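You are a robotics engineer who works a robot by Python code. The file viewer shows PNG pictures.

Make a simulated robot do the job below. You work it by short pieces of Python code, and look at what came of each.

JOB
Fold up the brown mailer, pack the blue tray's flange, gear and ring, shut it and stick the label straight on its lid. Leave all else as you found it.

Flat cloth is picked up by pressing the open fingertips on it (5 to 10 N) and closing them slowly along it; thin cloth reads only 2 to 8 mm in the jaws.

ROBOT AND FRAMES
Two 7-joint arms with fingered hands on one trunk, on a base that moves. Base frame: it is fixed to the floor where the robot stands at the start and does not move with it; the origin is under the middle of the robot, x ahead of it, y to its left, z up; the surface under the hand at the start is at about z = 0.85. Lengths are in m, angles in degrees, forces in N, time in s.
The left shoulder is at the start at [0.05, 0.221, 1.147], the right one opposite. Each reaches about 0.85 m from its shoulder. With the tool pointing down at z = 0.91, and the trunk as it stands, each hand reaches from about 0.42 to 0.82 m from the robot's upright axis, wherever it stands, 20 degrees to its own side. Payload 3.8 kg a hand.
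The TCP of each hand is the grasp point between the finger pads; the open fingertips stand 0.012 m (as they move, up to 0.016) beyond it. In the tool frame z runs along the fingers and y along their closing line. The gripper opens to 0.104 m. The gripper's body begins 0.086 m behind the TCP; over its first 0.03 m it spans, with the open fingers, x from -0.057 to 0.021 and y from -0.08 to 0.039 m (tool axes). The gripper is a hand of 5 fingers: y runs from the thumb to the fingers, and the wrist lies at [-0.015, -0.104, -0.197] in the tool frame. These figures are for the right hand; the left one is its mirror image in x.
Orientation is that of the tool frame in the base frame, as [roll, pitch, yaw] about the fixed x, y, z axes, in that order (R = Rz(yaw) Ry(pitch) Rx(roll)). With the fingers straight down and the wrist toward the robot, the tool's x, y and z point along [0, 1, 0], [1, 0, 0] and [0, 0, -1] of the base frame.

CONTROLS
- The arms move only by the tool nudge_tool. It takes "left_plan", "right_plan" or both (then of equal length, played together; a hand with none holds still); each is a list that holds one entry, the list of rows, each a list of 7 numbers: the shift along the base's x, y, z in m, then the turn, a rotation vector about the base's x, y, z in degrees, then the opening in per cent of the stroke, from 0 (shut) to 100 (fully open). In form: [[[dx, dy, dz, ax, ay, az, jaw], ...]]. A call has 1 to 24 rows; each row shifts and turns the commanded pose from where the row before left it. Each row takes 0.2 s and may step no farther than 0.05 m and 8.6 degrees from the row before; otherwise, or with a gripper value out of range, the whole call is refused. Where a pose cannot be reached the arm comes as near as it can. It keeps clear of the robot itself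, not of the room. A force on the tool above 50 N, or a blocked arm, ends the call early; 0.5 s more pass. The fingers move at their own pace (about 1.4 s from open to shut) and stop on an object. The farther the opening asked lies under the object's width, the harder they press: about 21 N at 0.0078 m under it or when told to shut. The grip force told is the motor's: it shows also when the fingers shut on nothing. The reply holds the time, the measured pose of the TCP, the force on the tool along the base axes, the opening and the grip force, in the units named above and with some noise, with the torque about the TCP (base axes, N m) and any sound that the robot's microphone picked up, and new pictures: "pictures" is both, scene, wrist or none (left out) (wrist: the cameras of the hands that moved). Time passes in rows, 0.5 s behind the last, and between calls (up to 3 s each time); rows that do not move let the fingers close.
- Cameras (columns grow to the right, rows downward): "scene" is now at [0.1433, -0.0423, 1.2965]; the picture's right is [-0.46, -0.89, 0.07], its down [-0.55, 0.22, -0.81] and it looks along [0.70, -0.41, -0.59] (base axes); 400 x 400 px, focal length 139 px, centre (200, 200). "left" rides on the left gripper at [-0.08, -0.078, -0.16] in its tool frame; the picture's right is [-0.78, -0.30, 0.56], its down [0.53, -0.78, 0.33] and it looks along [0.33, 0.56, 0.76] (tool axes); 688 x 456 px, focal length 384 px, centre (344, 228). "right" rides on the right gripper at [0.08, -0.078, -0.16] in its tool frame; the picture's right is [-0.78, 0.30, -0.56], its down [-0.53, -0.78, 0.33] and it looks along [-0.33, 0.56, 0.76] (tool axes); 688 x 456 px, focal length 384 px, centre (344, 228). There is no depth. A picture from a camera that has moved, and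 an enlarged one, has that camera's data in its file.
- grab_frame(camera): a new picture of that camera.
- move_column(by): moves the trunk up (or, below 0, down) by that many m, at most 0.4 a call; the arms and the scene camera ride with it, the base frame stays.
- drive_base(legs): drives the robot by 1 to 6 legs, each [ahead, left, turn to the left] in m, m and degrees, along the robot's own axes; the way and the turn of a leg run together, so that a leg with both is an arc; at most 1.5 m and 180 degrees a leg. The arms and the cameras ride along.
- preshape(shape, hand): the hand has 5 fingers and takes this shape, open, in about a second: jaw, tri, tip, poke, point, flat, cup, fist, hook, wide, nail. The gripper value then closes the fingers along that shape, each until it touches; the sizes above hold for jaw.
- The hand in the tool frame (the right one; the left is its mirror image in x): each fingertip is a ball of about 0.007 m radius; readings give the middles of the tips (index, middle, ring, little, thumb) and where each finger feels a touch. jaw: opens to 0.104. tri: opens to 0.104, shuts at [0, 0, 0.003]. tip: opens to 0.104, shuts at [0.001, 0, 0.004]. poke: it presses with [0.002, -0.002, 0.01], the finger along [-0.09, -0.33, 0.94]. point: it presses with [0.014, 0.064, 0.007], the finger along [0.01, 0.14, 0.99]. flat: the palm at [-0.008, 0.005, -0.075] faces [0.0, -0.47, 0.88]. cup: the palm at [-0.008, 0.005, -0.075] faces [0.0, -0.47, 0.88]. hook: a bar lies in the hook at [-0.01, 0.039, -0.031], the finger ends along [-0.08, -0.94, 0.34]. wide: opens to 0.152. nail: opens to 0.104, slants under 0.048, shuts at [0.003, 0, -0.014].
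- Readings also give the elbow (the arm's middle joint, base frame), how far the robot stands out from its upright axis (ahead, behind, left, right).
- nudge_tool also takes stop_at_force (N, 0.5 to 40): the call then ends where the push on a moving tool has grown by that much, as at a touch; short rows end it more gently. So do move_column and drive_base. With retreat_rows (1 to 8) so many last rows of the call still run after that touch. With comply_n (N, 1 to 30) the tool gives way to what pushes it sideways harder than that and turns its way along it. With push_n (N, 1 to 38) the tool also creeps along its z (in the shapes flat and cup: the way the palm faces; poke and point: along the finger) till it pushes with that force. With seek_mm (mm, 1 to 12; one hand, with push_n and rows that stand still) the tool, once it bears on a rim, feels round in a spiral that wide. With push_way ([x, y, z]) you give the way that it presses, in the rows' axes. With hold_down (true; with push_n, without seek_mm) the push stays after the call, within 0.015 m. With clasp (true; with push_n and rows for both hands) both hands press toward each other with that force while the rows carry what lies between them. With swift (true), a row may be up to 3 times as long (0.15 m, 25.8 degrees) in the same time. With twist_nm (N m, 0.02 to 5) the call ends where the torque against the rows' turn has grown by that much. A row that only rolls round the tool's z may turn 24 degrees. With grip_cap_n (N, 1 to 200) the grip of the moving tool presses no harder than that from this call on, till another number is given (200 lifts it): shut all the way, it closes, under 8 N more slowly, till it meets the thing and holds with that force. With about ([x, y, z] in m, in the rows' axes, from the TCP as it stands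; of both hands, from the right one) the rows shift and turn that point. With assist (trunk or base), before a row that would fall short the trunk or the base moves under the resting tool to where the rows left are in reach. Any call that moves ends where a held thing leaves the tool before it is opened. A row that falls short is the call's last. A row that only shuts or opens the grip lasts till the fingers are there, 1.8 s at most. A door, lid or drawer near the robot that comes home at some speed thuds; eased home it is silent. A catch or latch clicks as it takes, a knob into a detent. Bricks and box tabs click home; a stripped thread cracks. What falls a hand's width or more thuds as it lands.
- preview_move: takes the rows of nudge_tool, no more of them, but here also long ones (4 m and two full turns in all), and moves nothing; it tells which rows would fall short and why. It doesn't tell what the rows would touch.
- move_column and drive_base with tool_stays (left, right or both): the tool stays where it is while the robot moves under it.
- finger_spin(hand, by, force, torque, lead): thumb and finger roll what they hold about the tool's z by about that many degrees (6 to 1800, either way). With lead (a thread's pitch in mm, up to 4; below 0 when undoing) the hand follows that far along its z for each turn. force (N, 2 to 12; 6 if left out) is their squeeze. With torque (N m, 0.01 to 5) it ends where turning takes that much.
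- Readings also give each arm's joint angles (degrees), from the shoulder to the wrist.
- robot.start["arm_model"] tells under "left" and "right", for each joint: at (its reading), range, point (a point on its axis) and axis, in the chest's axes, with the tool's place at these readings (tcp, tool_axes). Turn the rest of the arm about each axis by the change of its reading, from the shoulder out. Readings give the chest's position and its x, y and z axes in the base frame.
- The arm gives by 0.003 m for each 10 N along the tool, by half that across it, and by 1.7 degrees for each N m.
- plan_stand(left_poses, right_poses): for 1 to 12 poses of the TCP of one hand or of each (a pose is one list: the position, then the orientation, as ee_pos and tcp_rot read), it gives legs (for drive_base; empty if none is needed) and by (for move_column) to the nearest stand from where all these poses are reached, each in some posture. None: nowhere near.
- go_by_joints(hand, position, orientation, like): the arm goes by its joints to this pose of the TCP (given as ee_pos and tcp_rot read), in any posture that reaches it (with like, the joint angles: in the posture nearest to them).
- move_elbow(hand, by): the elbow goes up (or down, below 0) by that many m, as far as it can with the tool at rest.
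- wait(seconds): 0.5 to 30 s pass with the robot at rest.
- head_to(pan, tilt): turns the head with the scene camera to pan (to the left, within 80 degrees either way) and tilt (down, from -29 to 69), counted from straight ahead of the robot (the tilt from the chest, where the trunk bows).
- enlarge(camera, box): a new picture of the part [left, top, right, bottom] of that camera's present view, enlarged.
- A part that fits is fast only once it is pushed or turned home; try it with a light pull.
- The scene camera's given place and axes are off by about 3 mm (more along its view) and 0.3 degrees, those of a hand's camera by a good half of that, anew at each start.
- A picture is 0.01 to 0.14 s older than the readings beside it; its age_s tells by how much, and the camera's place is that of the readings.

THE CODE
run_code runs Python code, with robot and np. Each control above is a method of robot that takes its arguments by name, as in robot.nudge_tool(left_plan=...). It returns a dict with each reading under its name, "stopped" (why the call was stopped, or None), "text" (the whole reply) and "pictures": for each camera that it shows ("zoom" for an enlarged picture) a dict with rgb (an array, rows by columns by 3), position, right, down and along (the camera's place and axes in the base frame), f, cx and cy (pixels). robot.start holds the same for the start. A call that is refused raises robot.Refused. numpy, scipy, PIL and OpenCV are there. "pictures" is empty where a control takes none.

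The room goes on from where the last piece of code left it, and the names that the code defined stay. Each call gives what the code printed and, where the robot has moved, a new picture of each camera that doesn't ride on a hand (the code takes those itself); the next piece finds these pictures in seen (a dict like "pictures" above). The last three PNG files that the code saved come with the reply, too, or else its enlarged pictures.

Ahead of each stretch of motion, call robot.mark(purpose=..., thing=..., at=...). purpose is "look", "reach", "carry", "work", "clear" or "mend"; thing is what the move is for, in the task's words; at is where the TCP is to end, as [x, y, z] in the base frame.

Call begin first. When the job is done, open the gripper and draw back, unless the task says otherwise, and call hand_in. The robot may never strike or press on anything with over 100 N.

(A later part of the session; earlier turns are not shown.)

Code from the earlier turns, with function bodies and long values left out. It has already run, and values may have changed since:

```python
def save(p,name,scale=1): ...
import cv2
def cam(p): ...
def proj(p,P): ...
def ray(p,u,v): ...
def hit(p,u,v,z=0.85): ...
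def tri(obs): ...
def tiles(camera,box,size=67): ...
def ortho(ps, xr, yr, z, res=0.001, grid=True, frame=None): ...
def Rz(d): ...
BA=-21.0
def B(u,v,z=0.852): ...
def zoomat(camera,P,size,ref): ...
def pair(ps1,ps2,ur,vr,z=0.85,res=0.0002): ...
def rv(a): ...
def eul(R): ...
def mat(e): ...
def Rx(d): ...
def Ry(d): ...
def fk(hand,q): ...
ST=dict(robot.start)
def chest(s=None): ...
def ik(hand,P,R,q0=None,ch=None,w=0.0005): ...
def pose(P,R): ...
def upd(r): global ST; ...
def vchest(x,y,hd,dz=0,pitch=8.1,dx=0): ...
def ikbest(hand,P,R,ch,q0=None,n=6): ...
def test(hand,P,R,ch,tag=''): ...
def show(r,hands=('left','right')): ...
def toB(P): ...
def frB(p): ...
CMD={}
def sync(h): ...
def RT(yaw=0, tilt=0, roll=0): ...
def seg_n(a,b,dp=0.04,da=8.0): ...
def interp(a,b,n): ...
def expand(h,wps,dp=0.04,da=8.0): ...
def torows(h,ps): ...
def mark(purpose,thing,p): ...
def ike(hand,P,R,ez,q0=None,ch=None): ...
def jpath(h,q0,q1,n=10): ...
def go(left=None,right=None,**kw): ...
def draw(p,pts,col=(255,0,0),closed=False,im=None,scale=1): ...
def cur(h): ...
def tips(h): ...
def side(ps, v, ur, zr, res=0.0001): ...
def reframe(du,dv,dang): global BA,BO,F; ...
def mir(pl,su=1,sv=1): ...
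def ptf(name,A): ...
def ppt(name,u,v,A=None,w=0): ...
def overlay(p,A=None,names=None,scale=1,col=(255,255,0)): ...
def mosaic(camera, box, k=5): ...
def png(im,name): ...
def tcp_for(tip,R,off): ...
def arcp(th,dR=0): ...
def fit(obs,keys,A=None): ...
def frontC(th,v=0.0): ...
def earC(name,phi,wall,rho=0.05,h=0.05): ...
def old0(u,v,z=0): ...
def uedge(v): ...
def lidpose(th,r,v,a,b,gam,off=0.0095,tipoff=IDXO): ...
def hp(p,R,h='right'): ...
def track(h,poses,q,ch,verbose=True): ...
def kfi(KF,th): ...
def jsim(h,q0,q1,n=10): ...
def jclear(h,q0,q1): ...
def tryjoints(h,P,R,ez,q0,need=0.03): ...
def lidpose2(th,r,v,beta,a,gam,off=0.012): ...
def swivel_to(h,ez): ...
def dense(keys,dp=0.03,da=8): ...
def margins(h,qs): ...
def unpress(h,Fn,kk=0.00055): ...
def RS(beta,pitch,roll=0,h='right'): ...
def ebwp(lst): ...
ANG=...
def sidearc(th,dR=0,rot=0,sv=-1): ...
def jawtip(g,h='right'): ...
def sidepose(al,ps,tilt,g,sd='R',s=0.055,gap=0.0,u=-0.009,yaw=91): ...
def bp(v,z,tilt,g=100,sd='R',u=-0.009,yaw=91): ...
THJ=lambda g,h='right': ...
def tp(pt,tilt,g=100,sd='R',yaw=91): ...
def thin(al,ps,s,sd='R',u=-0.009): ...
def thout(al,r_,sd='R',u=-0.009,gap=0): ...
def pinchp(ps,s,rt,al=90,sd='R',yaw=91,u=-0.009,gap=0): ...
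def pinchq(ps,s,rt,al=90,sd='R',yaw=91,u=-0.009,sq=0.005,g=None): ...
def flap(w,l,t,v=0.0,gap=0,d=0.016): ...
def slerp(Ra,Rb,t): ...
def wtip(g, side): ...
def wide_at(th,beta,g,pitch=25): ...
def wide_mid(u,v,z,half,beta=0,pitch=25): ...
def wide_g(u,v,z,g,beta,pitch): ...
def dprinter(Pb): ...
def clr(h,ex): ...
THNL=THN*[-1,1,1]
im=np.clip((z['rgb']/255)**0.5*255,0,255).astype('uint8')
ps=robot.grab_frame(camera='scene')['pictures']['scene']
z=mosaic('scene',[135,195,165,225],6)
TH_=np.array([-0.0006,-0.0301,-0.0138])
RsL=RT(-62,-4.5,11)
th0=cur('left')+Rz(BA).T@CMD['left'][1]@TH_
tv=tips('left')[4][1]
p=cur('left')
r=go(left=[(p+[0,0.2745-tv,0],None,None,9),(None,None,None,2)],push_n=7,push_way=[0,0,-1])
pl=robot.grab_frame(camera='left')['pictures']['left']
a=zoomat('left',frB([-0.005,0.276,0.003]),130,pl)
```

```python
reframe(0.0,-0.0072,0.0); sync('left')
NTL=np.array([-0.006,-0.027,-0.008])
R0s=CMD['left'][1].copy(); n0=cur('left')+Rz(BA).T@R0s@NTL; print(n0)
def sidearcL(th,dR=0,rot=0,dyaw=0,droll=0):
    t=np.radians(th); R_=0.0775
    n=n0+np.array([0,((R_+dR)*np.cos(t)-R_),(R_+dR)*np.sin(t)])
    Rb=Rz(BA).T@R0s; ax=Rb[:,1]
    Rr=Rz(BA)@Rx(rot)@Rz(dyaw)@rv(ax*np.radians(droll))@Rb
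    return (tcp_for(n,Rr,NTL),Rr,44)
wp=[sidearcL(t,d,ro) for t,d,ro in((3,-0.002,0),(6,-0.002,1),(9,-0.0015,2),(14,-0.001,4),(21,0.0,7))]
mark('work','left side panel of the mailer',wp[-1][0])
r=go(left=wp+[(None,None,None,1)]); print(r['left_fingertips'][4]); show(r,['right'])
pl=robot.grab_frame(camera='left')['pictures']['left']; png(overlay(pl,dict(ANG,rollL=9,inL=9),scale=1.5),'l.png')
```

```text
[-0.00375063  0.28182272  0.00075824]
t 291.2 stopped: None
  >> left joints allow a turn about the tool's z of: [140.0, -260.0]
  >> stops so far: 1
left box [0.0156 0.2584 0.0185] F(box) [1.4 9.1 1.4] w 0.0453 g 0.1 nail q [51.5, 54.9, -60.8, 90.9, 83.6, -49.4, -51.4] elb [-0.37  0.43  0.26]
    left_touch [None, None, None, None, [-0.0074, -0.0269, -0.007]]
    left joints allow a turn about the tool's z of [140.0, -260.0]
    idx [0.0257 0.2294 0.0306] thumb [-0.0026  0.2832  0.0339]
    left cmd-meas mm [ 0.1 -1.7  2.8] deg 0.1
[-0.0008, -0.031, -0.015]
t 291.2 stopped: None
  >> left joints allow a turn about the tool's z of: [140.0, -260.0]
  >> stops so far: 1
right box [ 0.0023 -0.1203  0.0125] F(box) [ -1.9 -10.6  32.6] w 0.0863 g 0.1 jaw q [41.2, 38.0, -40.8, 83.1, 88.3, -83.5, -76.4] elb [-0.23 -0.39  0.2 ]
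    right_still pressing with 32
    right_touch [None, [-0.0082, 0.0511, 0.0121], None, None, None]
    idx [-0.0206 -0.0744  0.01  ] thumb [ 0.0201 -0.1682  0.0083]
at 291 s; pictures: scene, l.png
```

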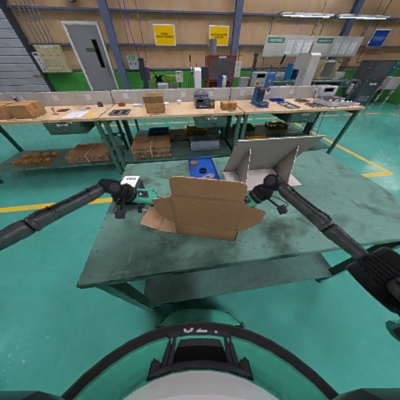

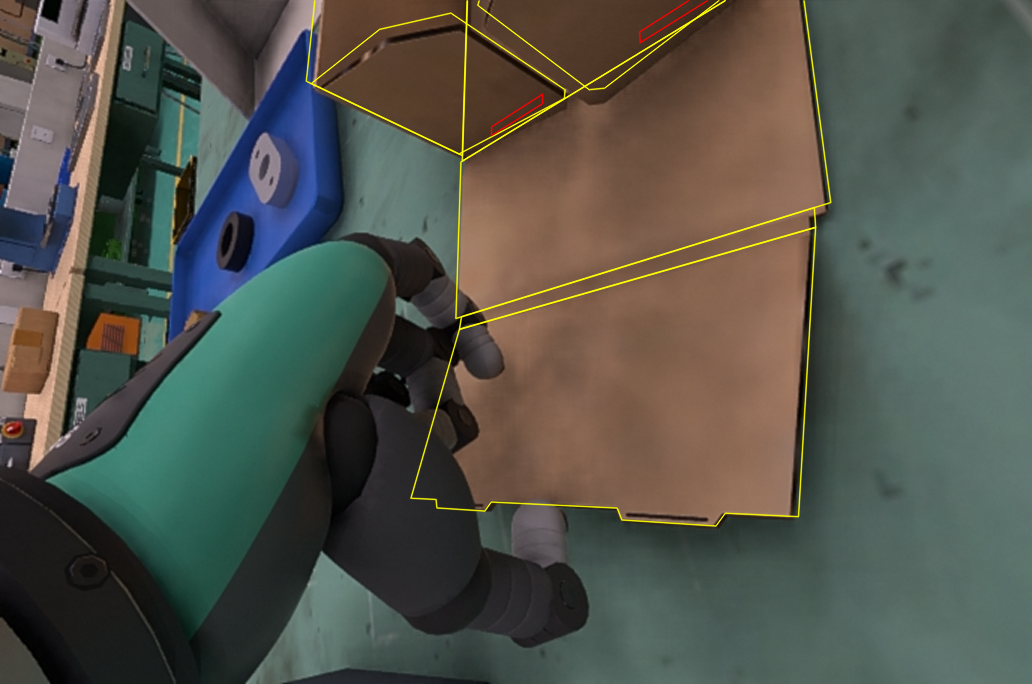

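```python
wp=[sidearcL(t,d,ro,dy,dr) for t,d,ro,dy,dr in((29,0.0005,10,0,0),(37,0.0008,12,-1,0),(45,0.001,13,-2,0),(53,0.001,14,-3,0),(61,0.001,14,-4,0),(69,0.001,14,-5,0),(77,0.0005,14,-6,0),(85,0.0,14,-7,0),(93,0.0,14,-8,0))]
print([hp(w[0],w[1],'left')[9].round(3).tolist() for w in wp[-3:]], ppt('wingL',-0.273,0.178).round(3))
mark('work','left side panel of the mailer',wp[-1][0])
r=go(left=wp+[(None,None,None,1)]); print(r['left_fingertips'][4]); show(r,['right'])
A=dict(ANG,rollL=48,inL=48)
pl=robot.grab_frame(camera='left')['pictures']['left']; png(overlay(pl,A,scale=1.5),'l.png')
pr=robot.grab_frame(camera='right')['pictures']['right']; png(overlay(pr,A,scale=1.5),'r.png')
SM=mosaic('scene',[120,150,300,260],6); png(overlay(SM,A,scale=1.3),'o.png')
```

```text
[[-0.121, 0.208, 0.208], [-0.12, 0.199, 0.21], [-0.12, 0.19, 0.211]] [-0.082  0.178  0.197]
t 293.9 stopped: None
  >> left joints allow a turn about the tool's z of: [150.0, -170.0]
  >> stops so far: 1
left box [0.0103 0.1776 0.0642] F(box) [0.2 1.5 0.7] w 0.0455 g 0.1 nail q [59.2, 47.3, -63.9, 98.6, 72.8, -61.6, -40.5] elb [-0.33  0.41  0.27]
    left_touch [None, None, None, None, [-0.0047, -0.0264, -0.0093]]
    left joints allow a turn about the tool's z of [150.0, -170.0]
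    idx [0.0164 0.1463 0.0725] thumb [-0.0042  0.2024  0.0822]
    left cmd-meas mm [2.3 1.3 3.7] deg 0.2
[-0.0012, -0.0307, -0.0143]
t 293.9 stopped: None
  >> left joints allow a turn about the tool's z of: [150.0, -170.0]
  >> stops so far: 1
right box [ 0.0024 -0.1218  0.0133] F(box) [ -1.  -10.9  31.9] w 0.0884 g 0.1 jaw q [41.2, 38.0, -40.8, 83.2, 88.2, -83.5, -76.4] elb [-0.23 -0.39  0.2 ]
    right_still pressing with 32
    right_touch [None, [-0.0082, 0.0535, 0.012], None, None, None]
    idx [-0.0205 -0.0759  0.0107] thumb [ 0.0212 -0.1722  0.0083]
at 294 s; pictures: scene, l.png, r.png, o.png
```

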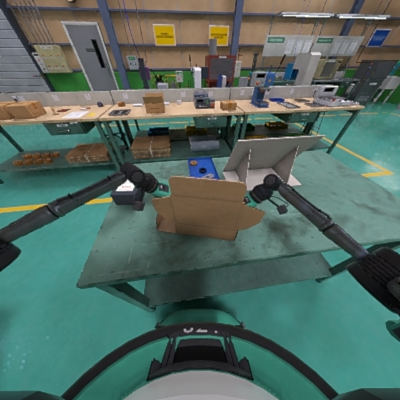

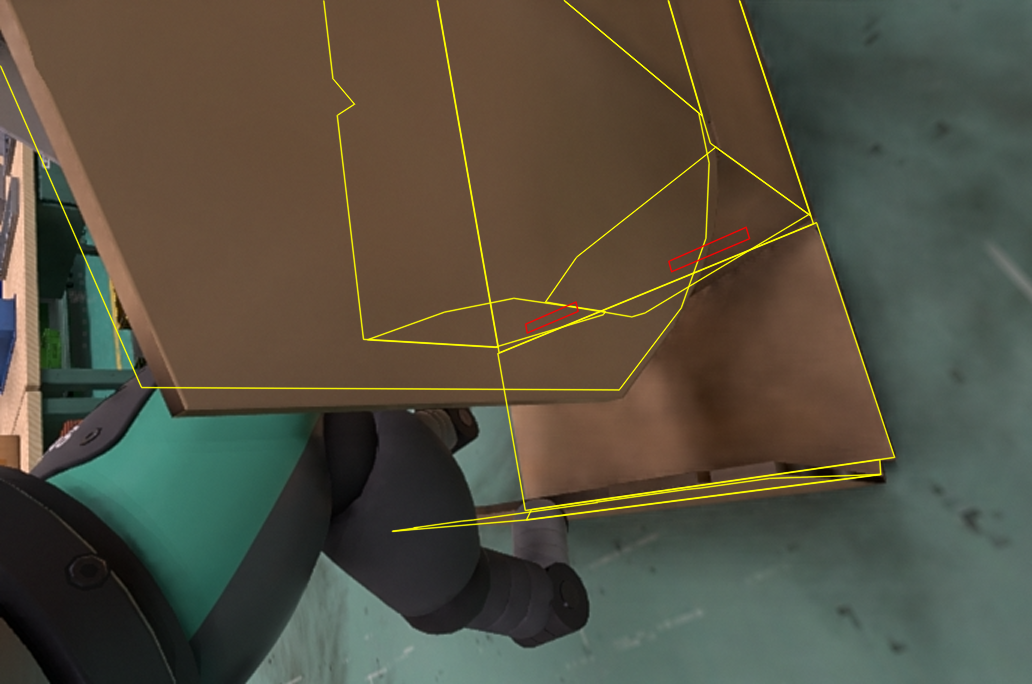

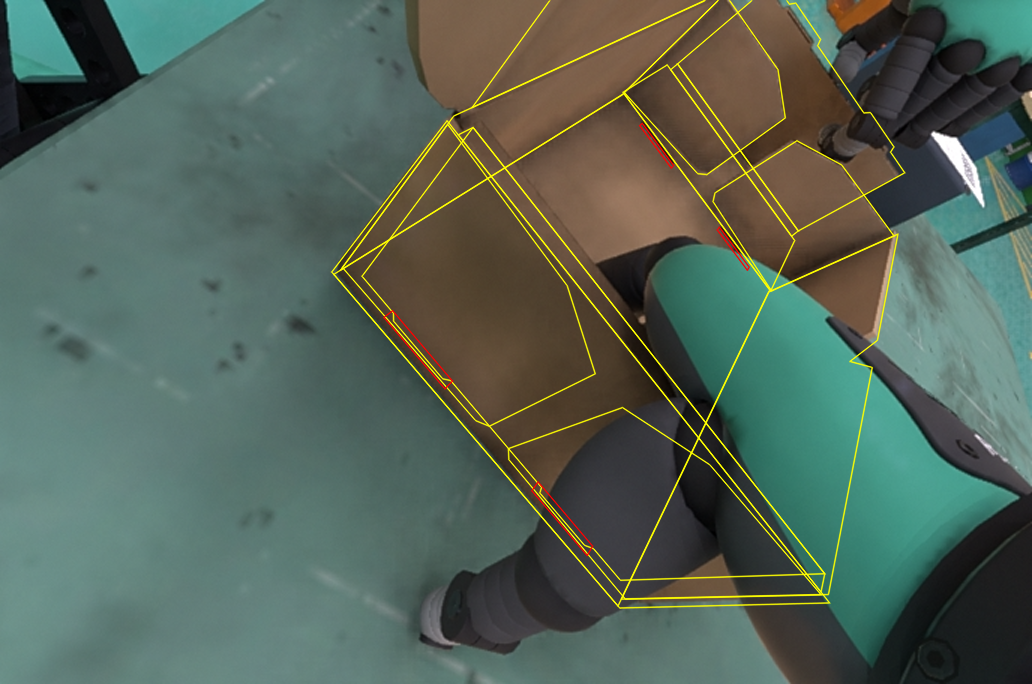

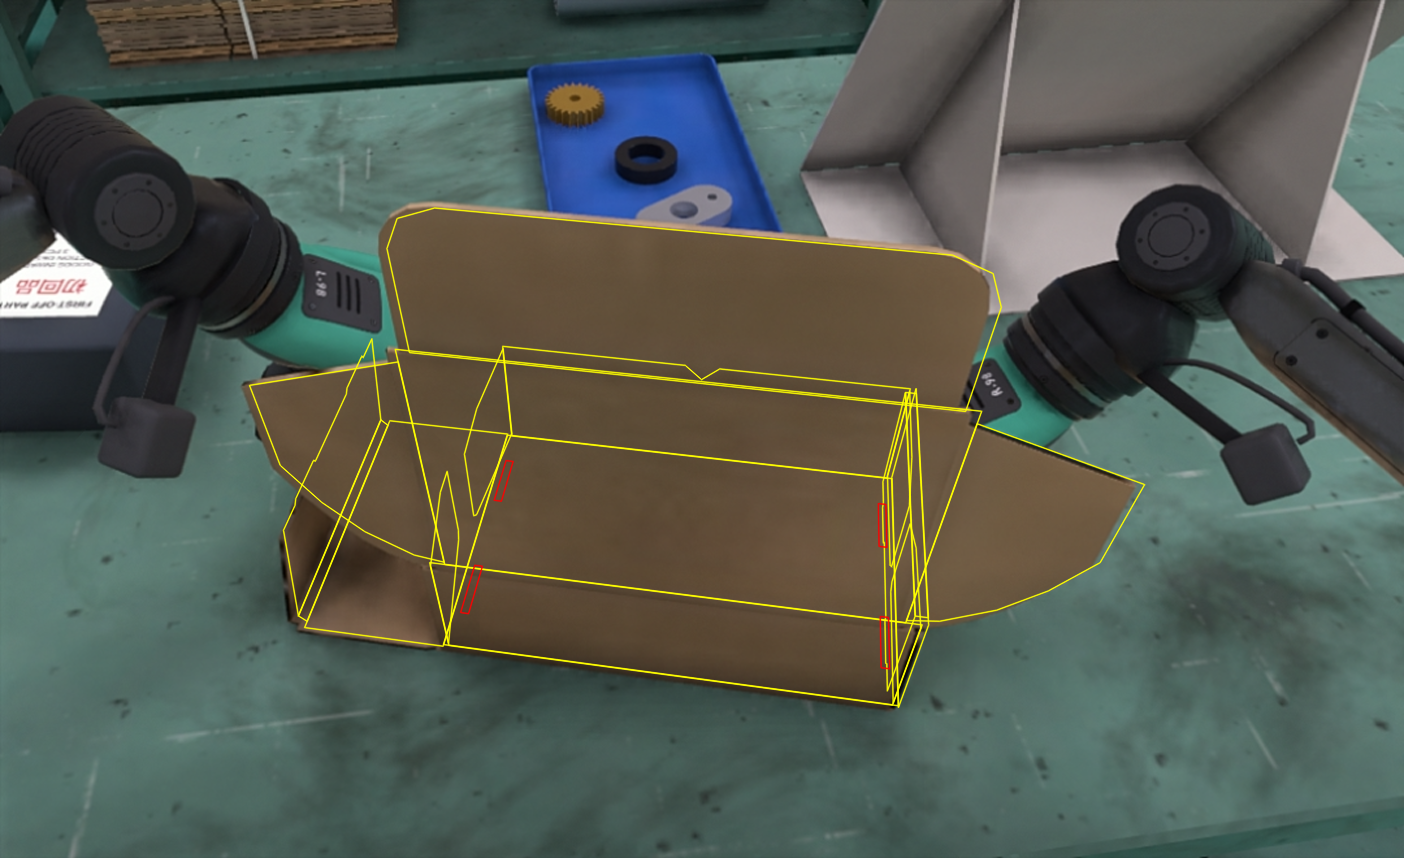

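```python
def tpl(pt,tilt,g=100,yaw=72): return tp(pt,tilt,g,'L',yaw)
U=-0.008
sync('left'); CMD['left'][2]=44
wp=[sidearcL(80,0.003,12,-8,-2),sidearcL(66,0.007,6,-8,-4),sidearcL(54,0.014,-2,-8,-6)[:2]+(60,),tpl([U,0.287,0.048],-26)]
ex=expand('left',wp); print(len(ex),clr('left',ex))
mark('clear','left side panel of the mailer',wp[-1][0])
r=go(left=wp,quiet=True)
r=robot.preshape(shape='jaw',hand='left'); show(r,['left']); CMD['left'][2]=100
A=dict(ANG,rollL=21,inL=21)
pl=robot.grab_frame(camera='left')['pictures']['left']; png(overlay(pl,A,scale=1.5),'l.png')
SM=mosaic('scene',[120,150,300,260],6); png(overlay(SM,A,scale=1.3),'o.png')
TK=[(0,52,0.024),(3,62,0.024),(14,64,0.023),(28,64,0.021),(42,64,0.019),(54,72,0.018),(68,72,0.016)]
wp=[tpl([U,0.283,0.027],-38),tpl([U,0.258,0.02],-52)]+[tpl(thin(*t,'L',U),-52,yaw=72+i) for i,t in enumerate(TK)]
ex=expand('left',wp); print(len(ex),clr('left',ex))
qs=track('left',[(toB(x[0]),x[1]) for x in ex],ST['left_joint angles'],None,False); print(margins('left',qs),np.round(qs[::3]))
r=go(left=wp,preview=True)
```

```text
7 (0.073, 0.04)
t 297.4 stopped: None
  >> stops so far: 1
left box [0.0118 0.2356 0.0735] F(box) [-0.1  0.2  1. ] w 0.1013 g 0.0 jaw q [46.1, 47.9, -44.6, 71.7, 122.7, -68.9, -83.1] elb [-0.36  0.41  0.24]
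    idx [0.0226 0.1824 0.0973] thumb [-0.004   0.2843  0.0453]
11 (0.031, 0.009)
[101.  61. 105.  55.  23.  36.  70.] [[  43.   47.  -42.   68.  128.  -71.  -89.]
 [  37.   39.  -34.   57.  141.  -79. -102.]
 [  36.   40.  -35.   67.  140.  -74.  -98.]
 [  37.   40.  -36.   78.  139.  -68.  -90.]]
11 rows; preview: every row is in reach
left fingertips at the last pose, as now bent (base frame): [[0.575, -0.11, 1.04], [0.591, -0.116, 1.036], [0.608, -0.117, 1.037], [0.629, -0.106, 1.04], [0.603, -0.043, 0.947]]
at 297 s; pictures: scene, l.png, o.png
```

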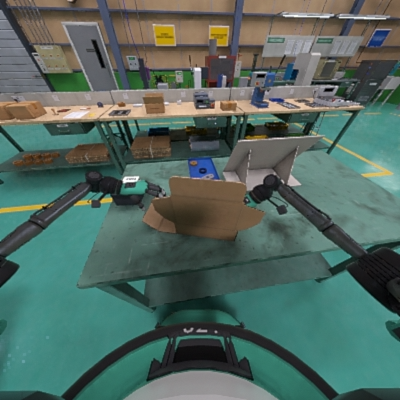

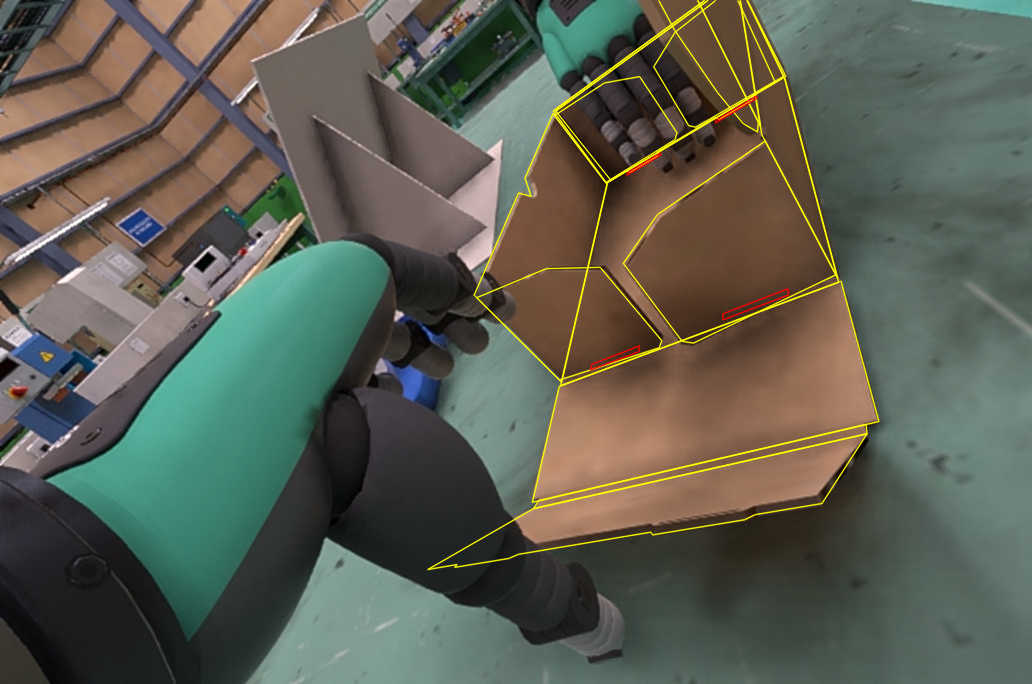

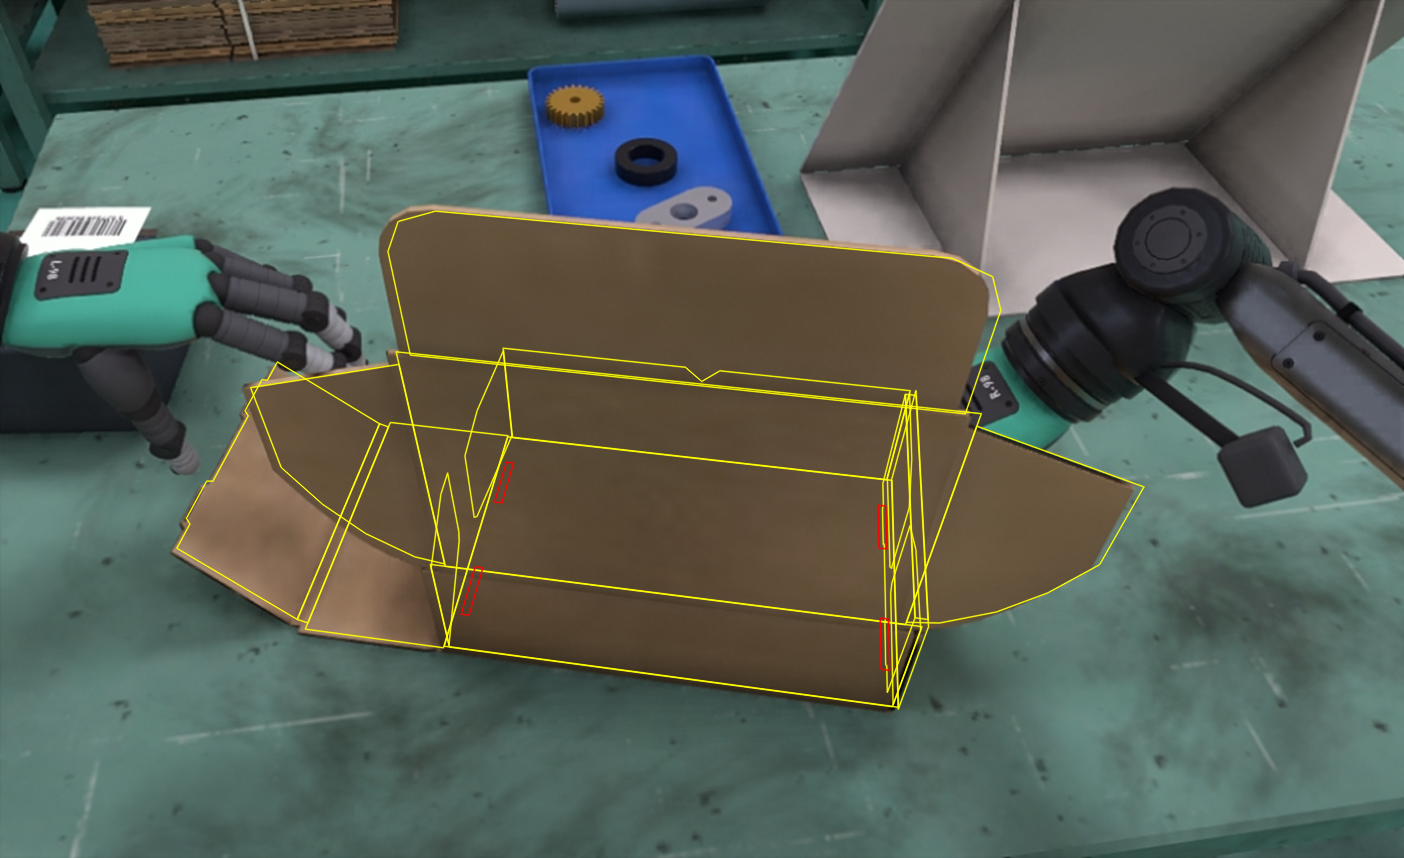

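```python
mark('work','left side wall of the mailer',wp[-1][0])
r=go(left=wp+[(None,None,None,1)],dp=0.025); show(r,['right'])
A=dict(ANG,outL=68,rollL=36,inL=36)
pl=robot.grab_frame(camera='left')['pictures']['left']; png(overlay(pl,A,scale=1.5),'l.png')
pr=robot.grab_frame(camera='right')['pictures']['right']; png(overlay(pr,A,scale=1.5),'r.png')
SM=mosaic('scene',[120,150,300,260],6); png(overlay(SM,A,scale=1.3),'o.png')
```

```text
t 300.5 stopped: None
  >> left joints allow a turn about the tool's z of: [110.0, -60.0]
  >> stops so far: 1
left box [0.0019 0.1087 0.1456] F(box) [-1.3  1.1  2.4] w 0.0938 g 0.0 jaw q [39.5, 38.4, -38.8, 78.2, 138.2, -66.2, -88.7] elb [-0.35  0.38  0.2 ]
    left_touch [None, None, None, None, [-0.0057, -0.0631, 0.0079]]
    left joints allow a turn about the tool's z of [110.0, -60.0]
    idx [0.0032 0.0698 0.1906] thumb [-0.0066  0.1414  0.099 ]
    left cmd-meas mm [-2.6 -0.1 -0. ] deg 0.4
t 300.5 stopped: None
  >> left joints allow a turn about the tool's z of: [110.0, -60.0]
  >> stops so far: 1
right box [ 0.0014 -0.1211  0.0127] F(box) [-1.  -9.8 31.5] w 0.0888 g 0.1 jaw q [41.2, 37.9, -40.8, 83.0, 88.2, -83.4, -76.5] elb [-0.23 -0.39  0.2 ]
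    right_still pressing with 32
    right_touch [None, [-0.0081, 0.0529, 0.0122], None, None, [0.0, -0.0522, 0.0105]]
    idx [-0.0214 -0.0752  0.0101] thumb [ 0.0193 -0.1702  0.0075]
at 303 s; pictures: scene, l.png, r.png, o.png
```

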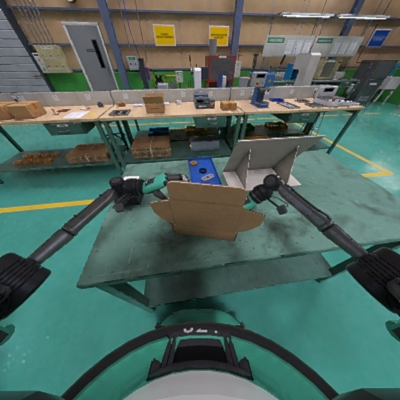

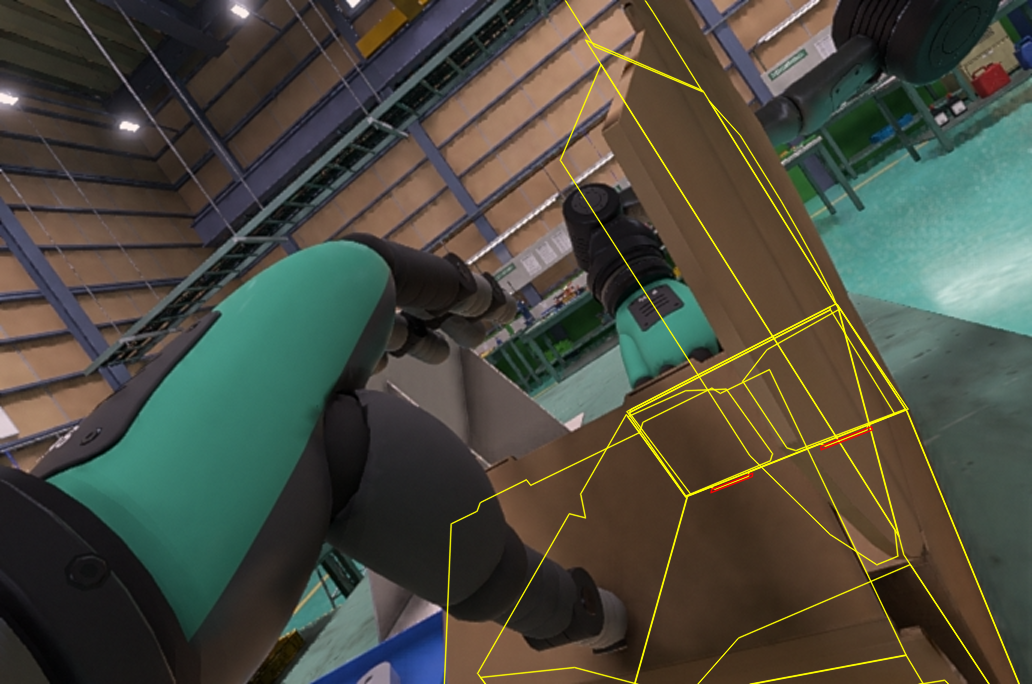

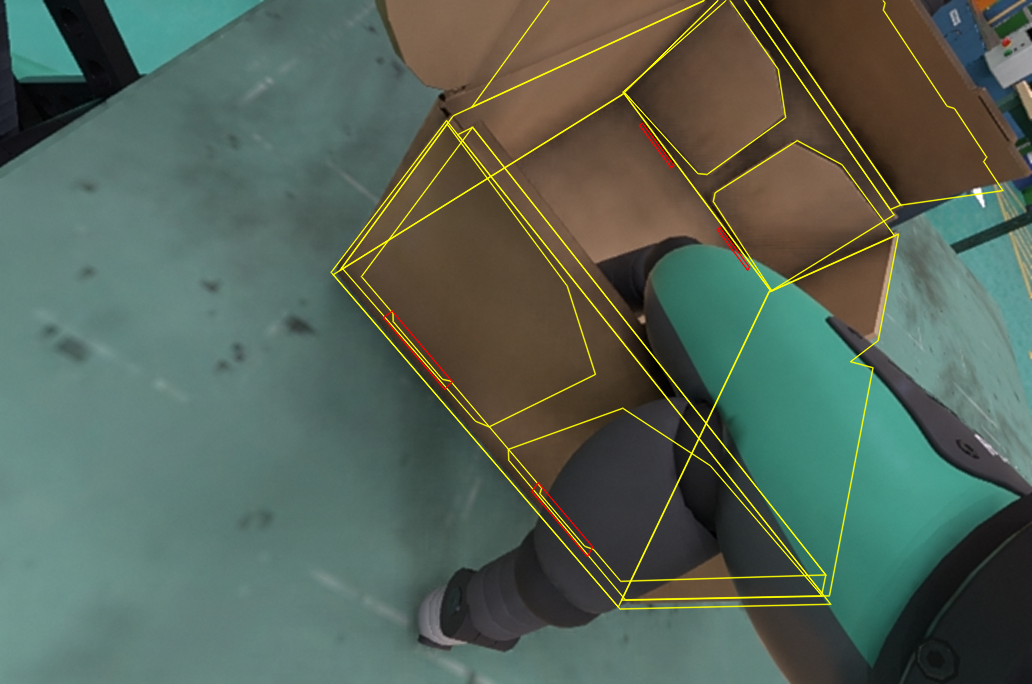

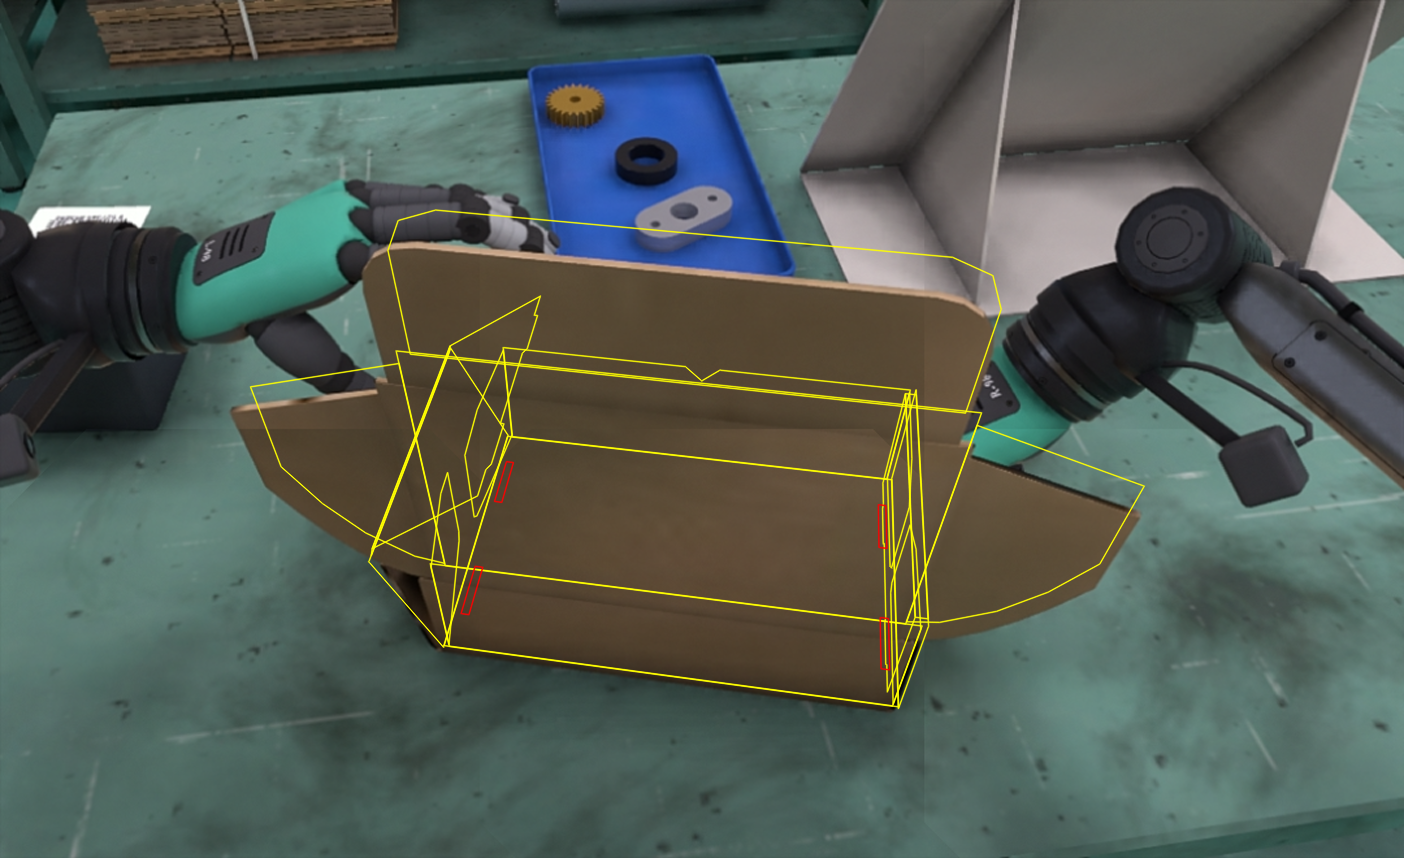

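```python
wp=[tpl(thin(52,60,0.016,'L',U),-52,yaw=78),tpl(thin(38,52,0.014,'L',U),-52,yaw=78),tpl([U,0.216,0.047],-52,yaw=78),tpl([U,0.211,0.024],-52,yaw=78)]
mark('work','left side wall of the mailer',wp[-1][0])
r=go(left=wp,dp=0.025,quiet=True)
W=[tpl(thout(al,r_,'L',U),t,yaw=y) for al,r_,t,y in((27,0.074,-52,78),(33,0.070,-52,79),(44,0.068,-52,81),(56,0.068,-52,84),(68,0.068,-52,87),(80,0.068,-52,90),(89,0.068,-53,93))]
ex=expand('left',W); print(clr('left',ex))
mark('work','left side wall of the mailer',W[-1][0])
r=go(left=W,dp=0.012); show(r,['right'])
A=dict(ANG,outL=88,rollL=27,inL=27,back=82,beL=90,feL=90)
pl=robot.grab_frame(camera='left')['pictures']['left']; png(overlay(pl,A,scale=1.5),'l.png')
pr=robot.grab_frame(camera='right')['pictures']['right']; png(overlay(pr,A,scale=1.5),'r.png')
SM=mosaic('scene',[120,150,300,260],6); png(overlay(SM,A,scale=1.3),'o.png')
```

```text
(0.039, 0.019)
t 307.9 stopped: None
  >> left joints allow a turn about the tool's z of: [70.0, -80.0]
  >> stops so far: 1
left box [-0.0083  0.0976  0.1161] F(box) [ 0.4  2.2 -0.5] w 0.1012 g 0.0 jaw q [47.3, 28.7, -43.4, 59.3, 137.5, -85.8, -95.3] elb [-0.3   0.33  0.2 ]
    left_touch [None, None, None, None, [-0.0001, -0.0561, 0.0074]]
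    left joints allow a turn about the tool's z of [70.0, -80.0]
    idx [-0.0168  0.0604  0.1618] thumb [-0.0067  0.1324  0.0676]
    left cmd-meas mm [-1.5  0.3  1.9] deg 0.1
t 307.9 stopped: None
  >> left joints allow a turn about the tool's z of: [70.0, -80.0]
  >> stops so far: 1
right box [ 0.0017 -0.1198  0.0123] F(box) [ 0.3 -9.  31.5] w 0.0885 g 0.2 jaw q [41.2, 37.9, -40.9, 83.1, 88.1, -83.4, -76.4] elb [-0.23 -0.39  0.2 ]
    right_still pressing with 32
    right_touch [None, [-0.008, 0.0533, 0.0114], None, None, [0.0012, -0.053, 0.0104]]
    idx [-0.0212 -0.074   0.0097] thumb [ 0.0197 -0.169   0.0071]
at 308 s; pictures: scene, l.png, r.png, o.png
```

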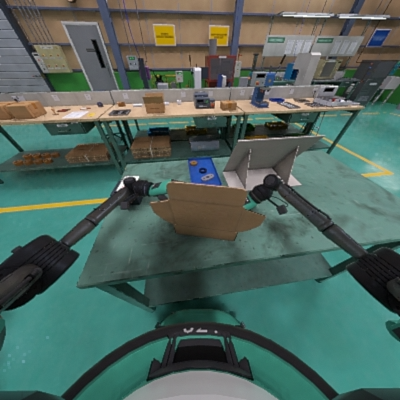

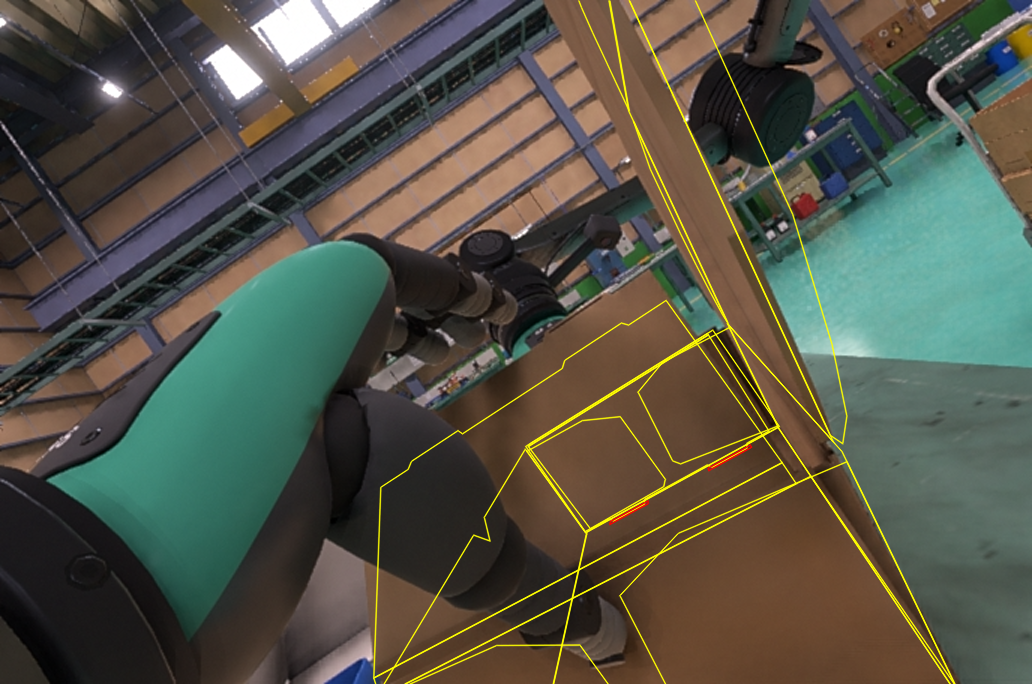

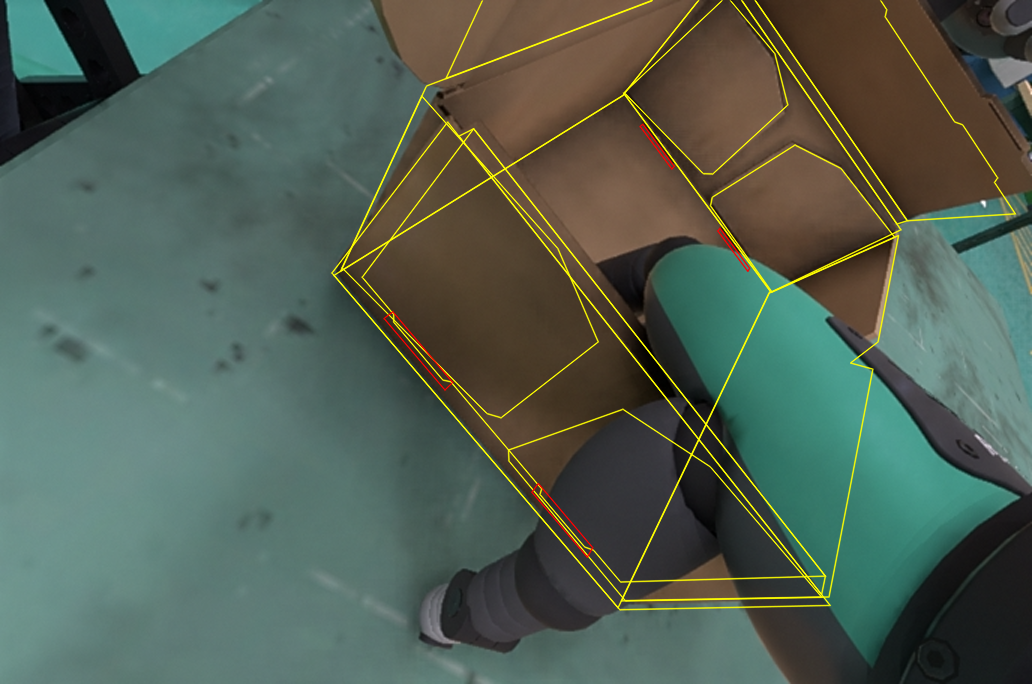

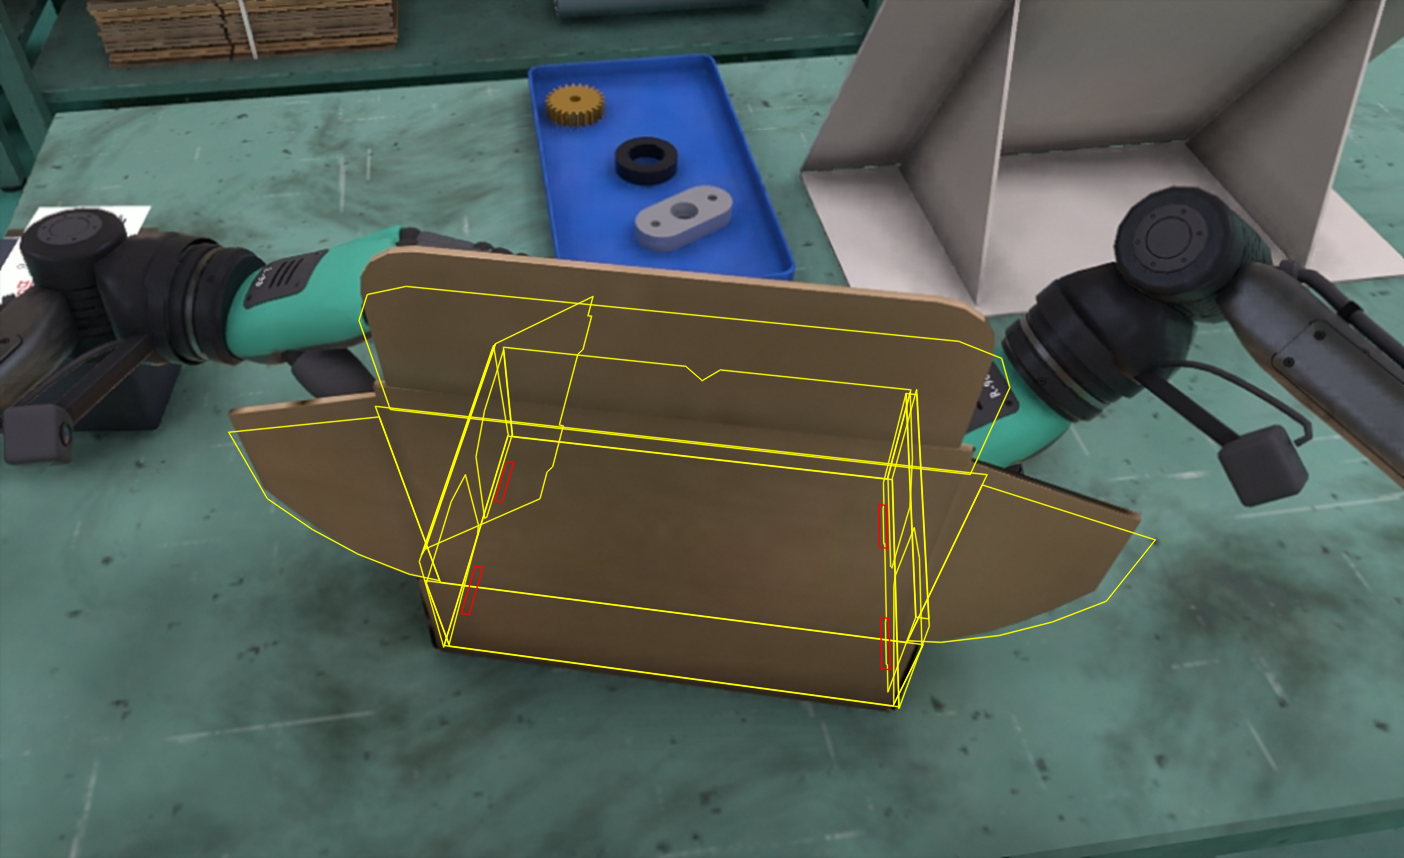

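```python
ANG.update(back=84.5,beL=90,feL=90)
w1=tpl(thout(89,0.069,'L',U),-54,60,93)
mark('work','left inner wall of the mailer',w1[0])
r=go(left=[w1+(4,),(None,None,None,1)],quiet=True); show(r,['left'])
plan=[(52,.056,.066),(66,.055,.062),(80,.054,.057),(94,.052,.052),(108,.050,.047),(120,.049,.043)]
W=[]
for p in plan:
    w,t,ix=pinchp(*p,al=89,sd='L',yaw=93,u=U); W.append(w); print(p,round(t,1),w[2],ix.round(3))
W=[(w[0],w[1],g) for w,g in zip(W,(60,60,60,56,52,48))]
pl=robot.grab_frame(camera='left')['pictures']['left']; png(overlay(pl,A,scale=1.5),'l.png')
print(tips('left').round(3))
```

```text
t 309.4 stopped: None
  >> left joints allow a turn about the tool's z of: [30.0, -80.0]
  >> stops so far: 1
left box [-0.0064  0.1139  0.102 ] F(box) [-0.8  3.9  5. ] w 0.0788 g 7.9 jaw q [48.0, 27.6, -43.1, 53.5, 137.2, -89.6, -98.5] elb [-0.3   0.33  0.2 ]
    left_touch [[-0.0073, 0.0382, -0.0126], None, None, [0.0426, 0.0392, -0.0145], [-0.0002, -0.0543, 0.0052]]
    left joints allow a turn about the tool's z of [30.0, -80.0]
    idx [-0.0141  0.0881  0.1299] thumb [-0.0041  0.1471  0.0536]
(52, 0.056, 0.066) -51.8 61.0 [-0.008  0.082  0.128]
(66, 0.055, 0.062) -43.5 62.0 [-0.008  0.073  0.117]
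(80, 0.054, 0.057) -36.5 61.8 [-0.008  0.067  0.104]
(94, 0.052, 0.052) -30.6 58.9 [-0.008  0.066  0.091]
(108, 0.05, 0.047) -25.7 54.2 [-0.008  0.067  0.078]
(120, 0.049, 0.043) -21.7 49.4 [-0.008  0.07   0.067]
[[-0.014  0.088  0.13 ]
 [ 0.003  0.086  0.132]
 [ 0.02   0.091  0.132]
 [ 0.035  0.095  0.145]
 [-0.004  0.147  0.054]]
at 310 s; pictures: scene, l.png
```

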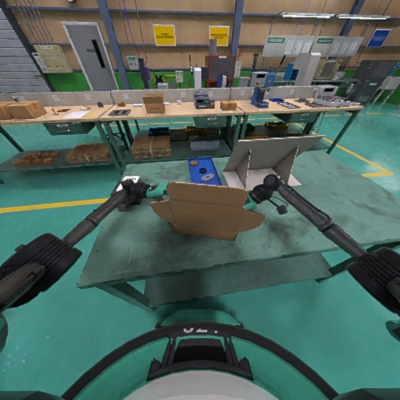

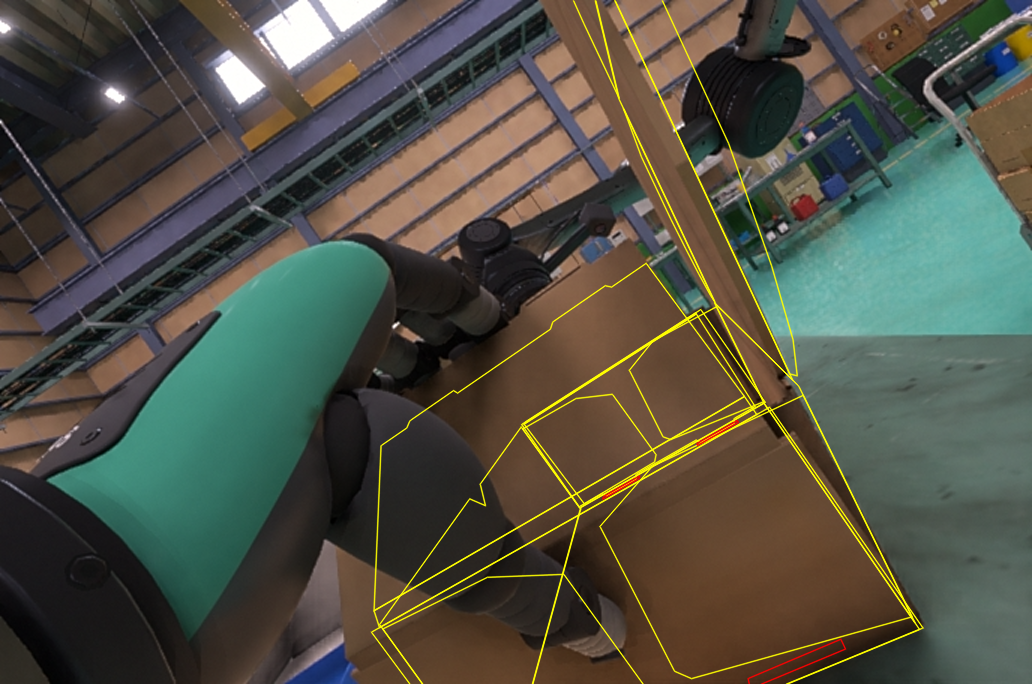

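```python
def bpl(v,z,tilt,g,yaw=90,u=-0.008): return bp(v,z,tilt,g,'L',u,yaw)
CMD['left'][2]=60
P0=bpl(0.084,0.146,-55,82,92); P1=bpl(0.071,0.159,-56,82,90); P2=bpl(0.076,0.141,-56,72,89); P3=bpl(0.076,0.130,-55.5,72,89)
print(clr('left',expand('left',[P0,P1,P2,P3])))
mark('mend','left inner wall of the mailer',P3[0])
r=go(left=[P0+(2,),P1+(2,),(None,None,None,1)]); print(r['left_fingertips'])
pl=robot.grab_frame(camera='left')['pictures']['left']; png(overlay(pl,A,scale=1.5),'l.png')
pr=robot.grab_frame(camera='right')['pictures']['right']; png(overlay(pr,A,scale=1.5),'r.png')
```

```text
(0.026, 0.038)
t 311.0 stopped: None
  >> left joints allow a turn about the tool's z of: [80.0, -80.0]
  >> stops so far: 1
left box [-0.01    0.0996  0.1177] F(box) [ 0.4  2.1 -1.8] w 0.0782 g 0.0 jaw q [44.2, 29.3, -40.7, 60.9, 138.9, -84.3, -96.0] elb [-0.32  0.34  0.19]
    left_touch [None, None, [0.0264, 0.0346, -0.0046], None, [-0.0012, -0.0569, 0.0065]]
    left joints allow a turn about the tool's z of [80.0, -80.0]
    idx [-0.0159  0.074   0.1474] thumb [-0.0106  0.1327  0.0663]
    left cmd-meas mm [-1.   2.1  2.1] deg 0.4
[[-0.0058, 0.0389, 0.0046], [0.0114, 0.0414, 0.0041], [0.0267, 0.0389, -0.0003], [0.0418, 0.0439, -0.0134], [-0.0007, -0.0611, 0.0013]]
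at 312 s; pictures: scene, l.png, r.png
```

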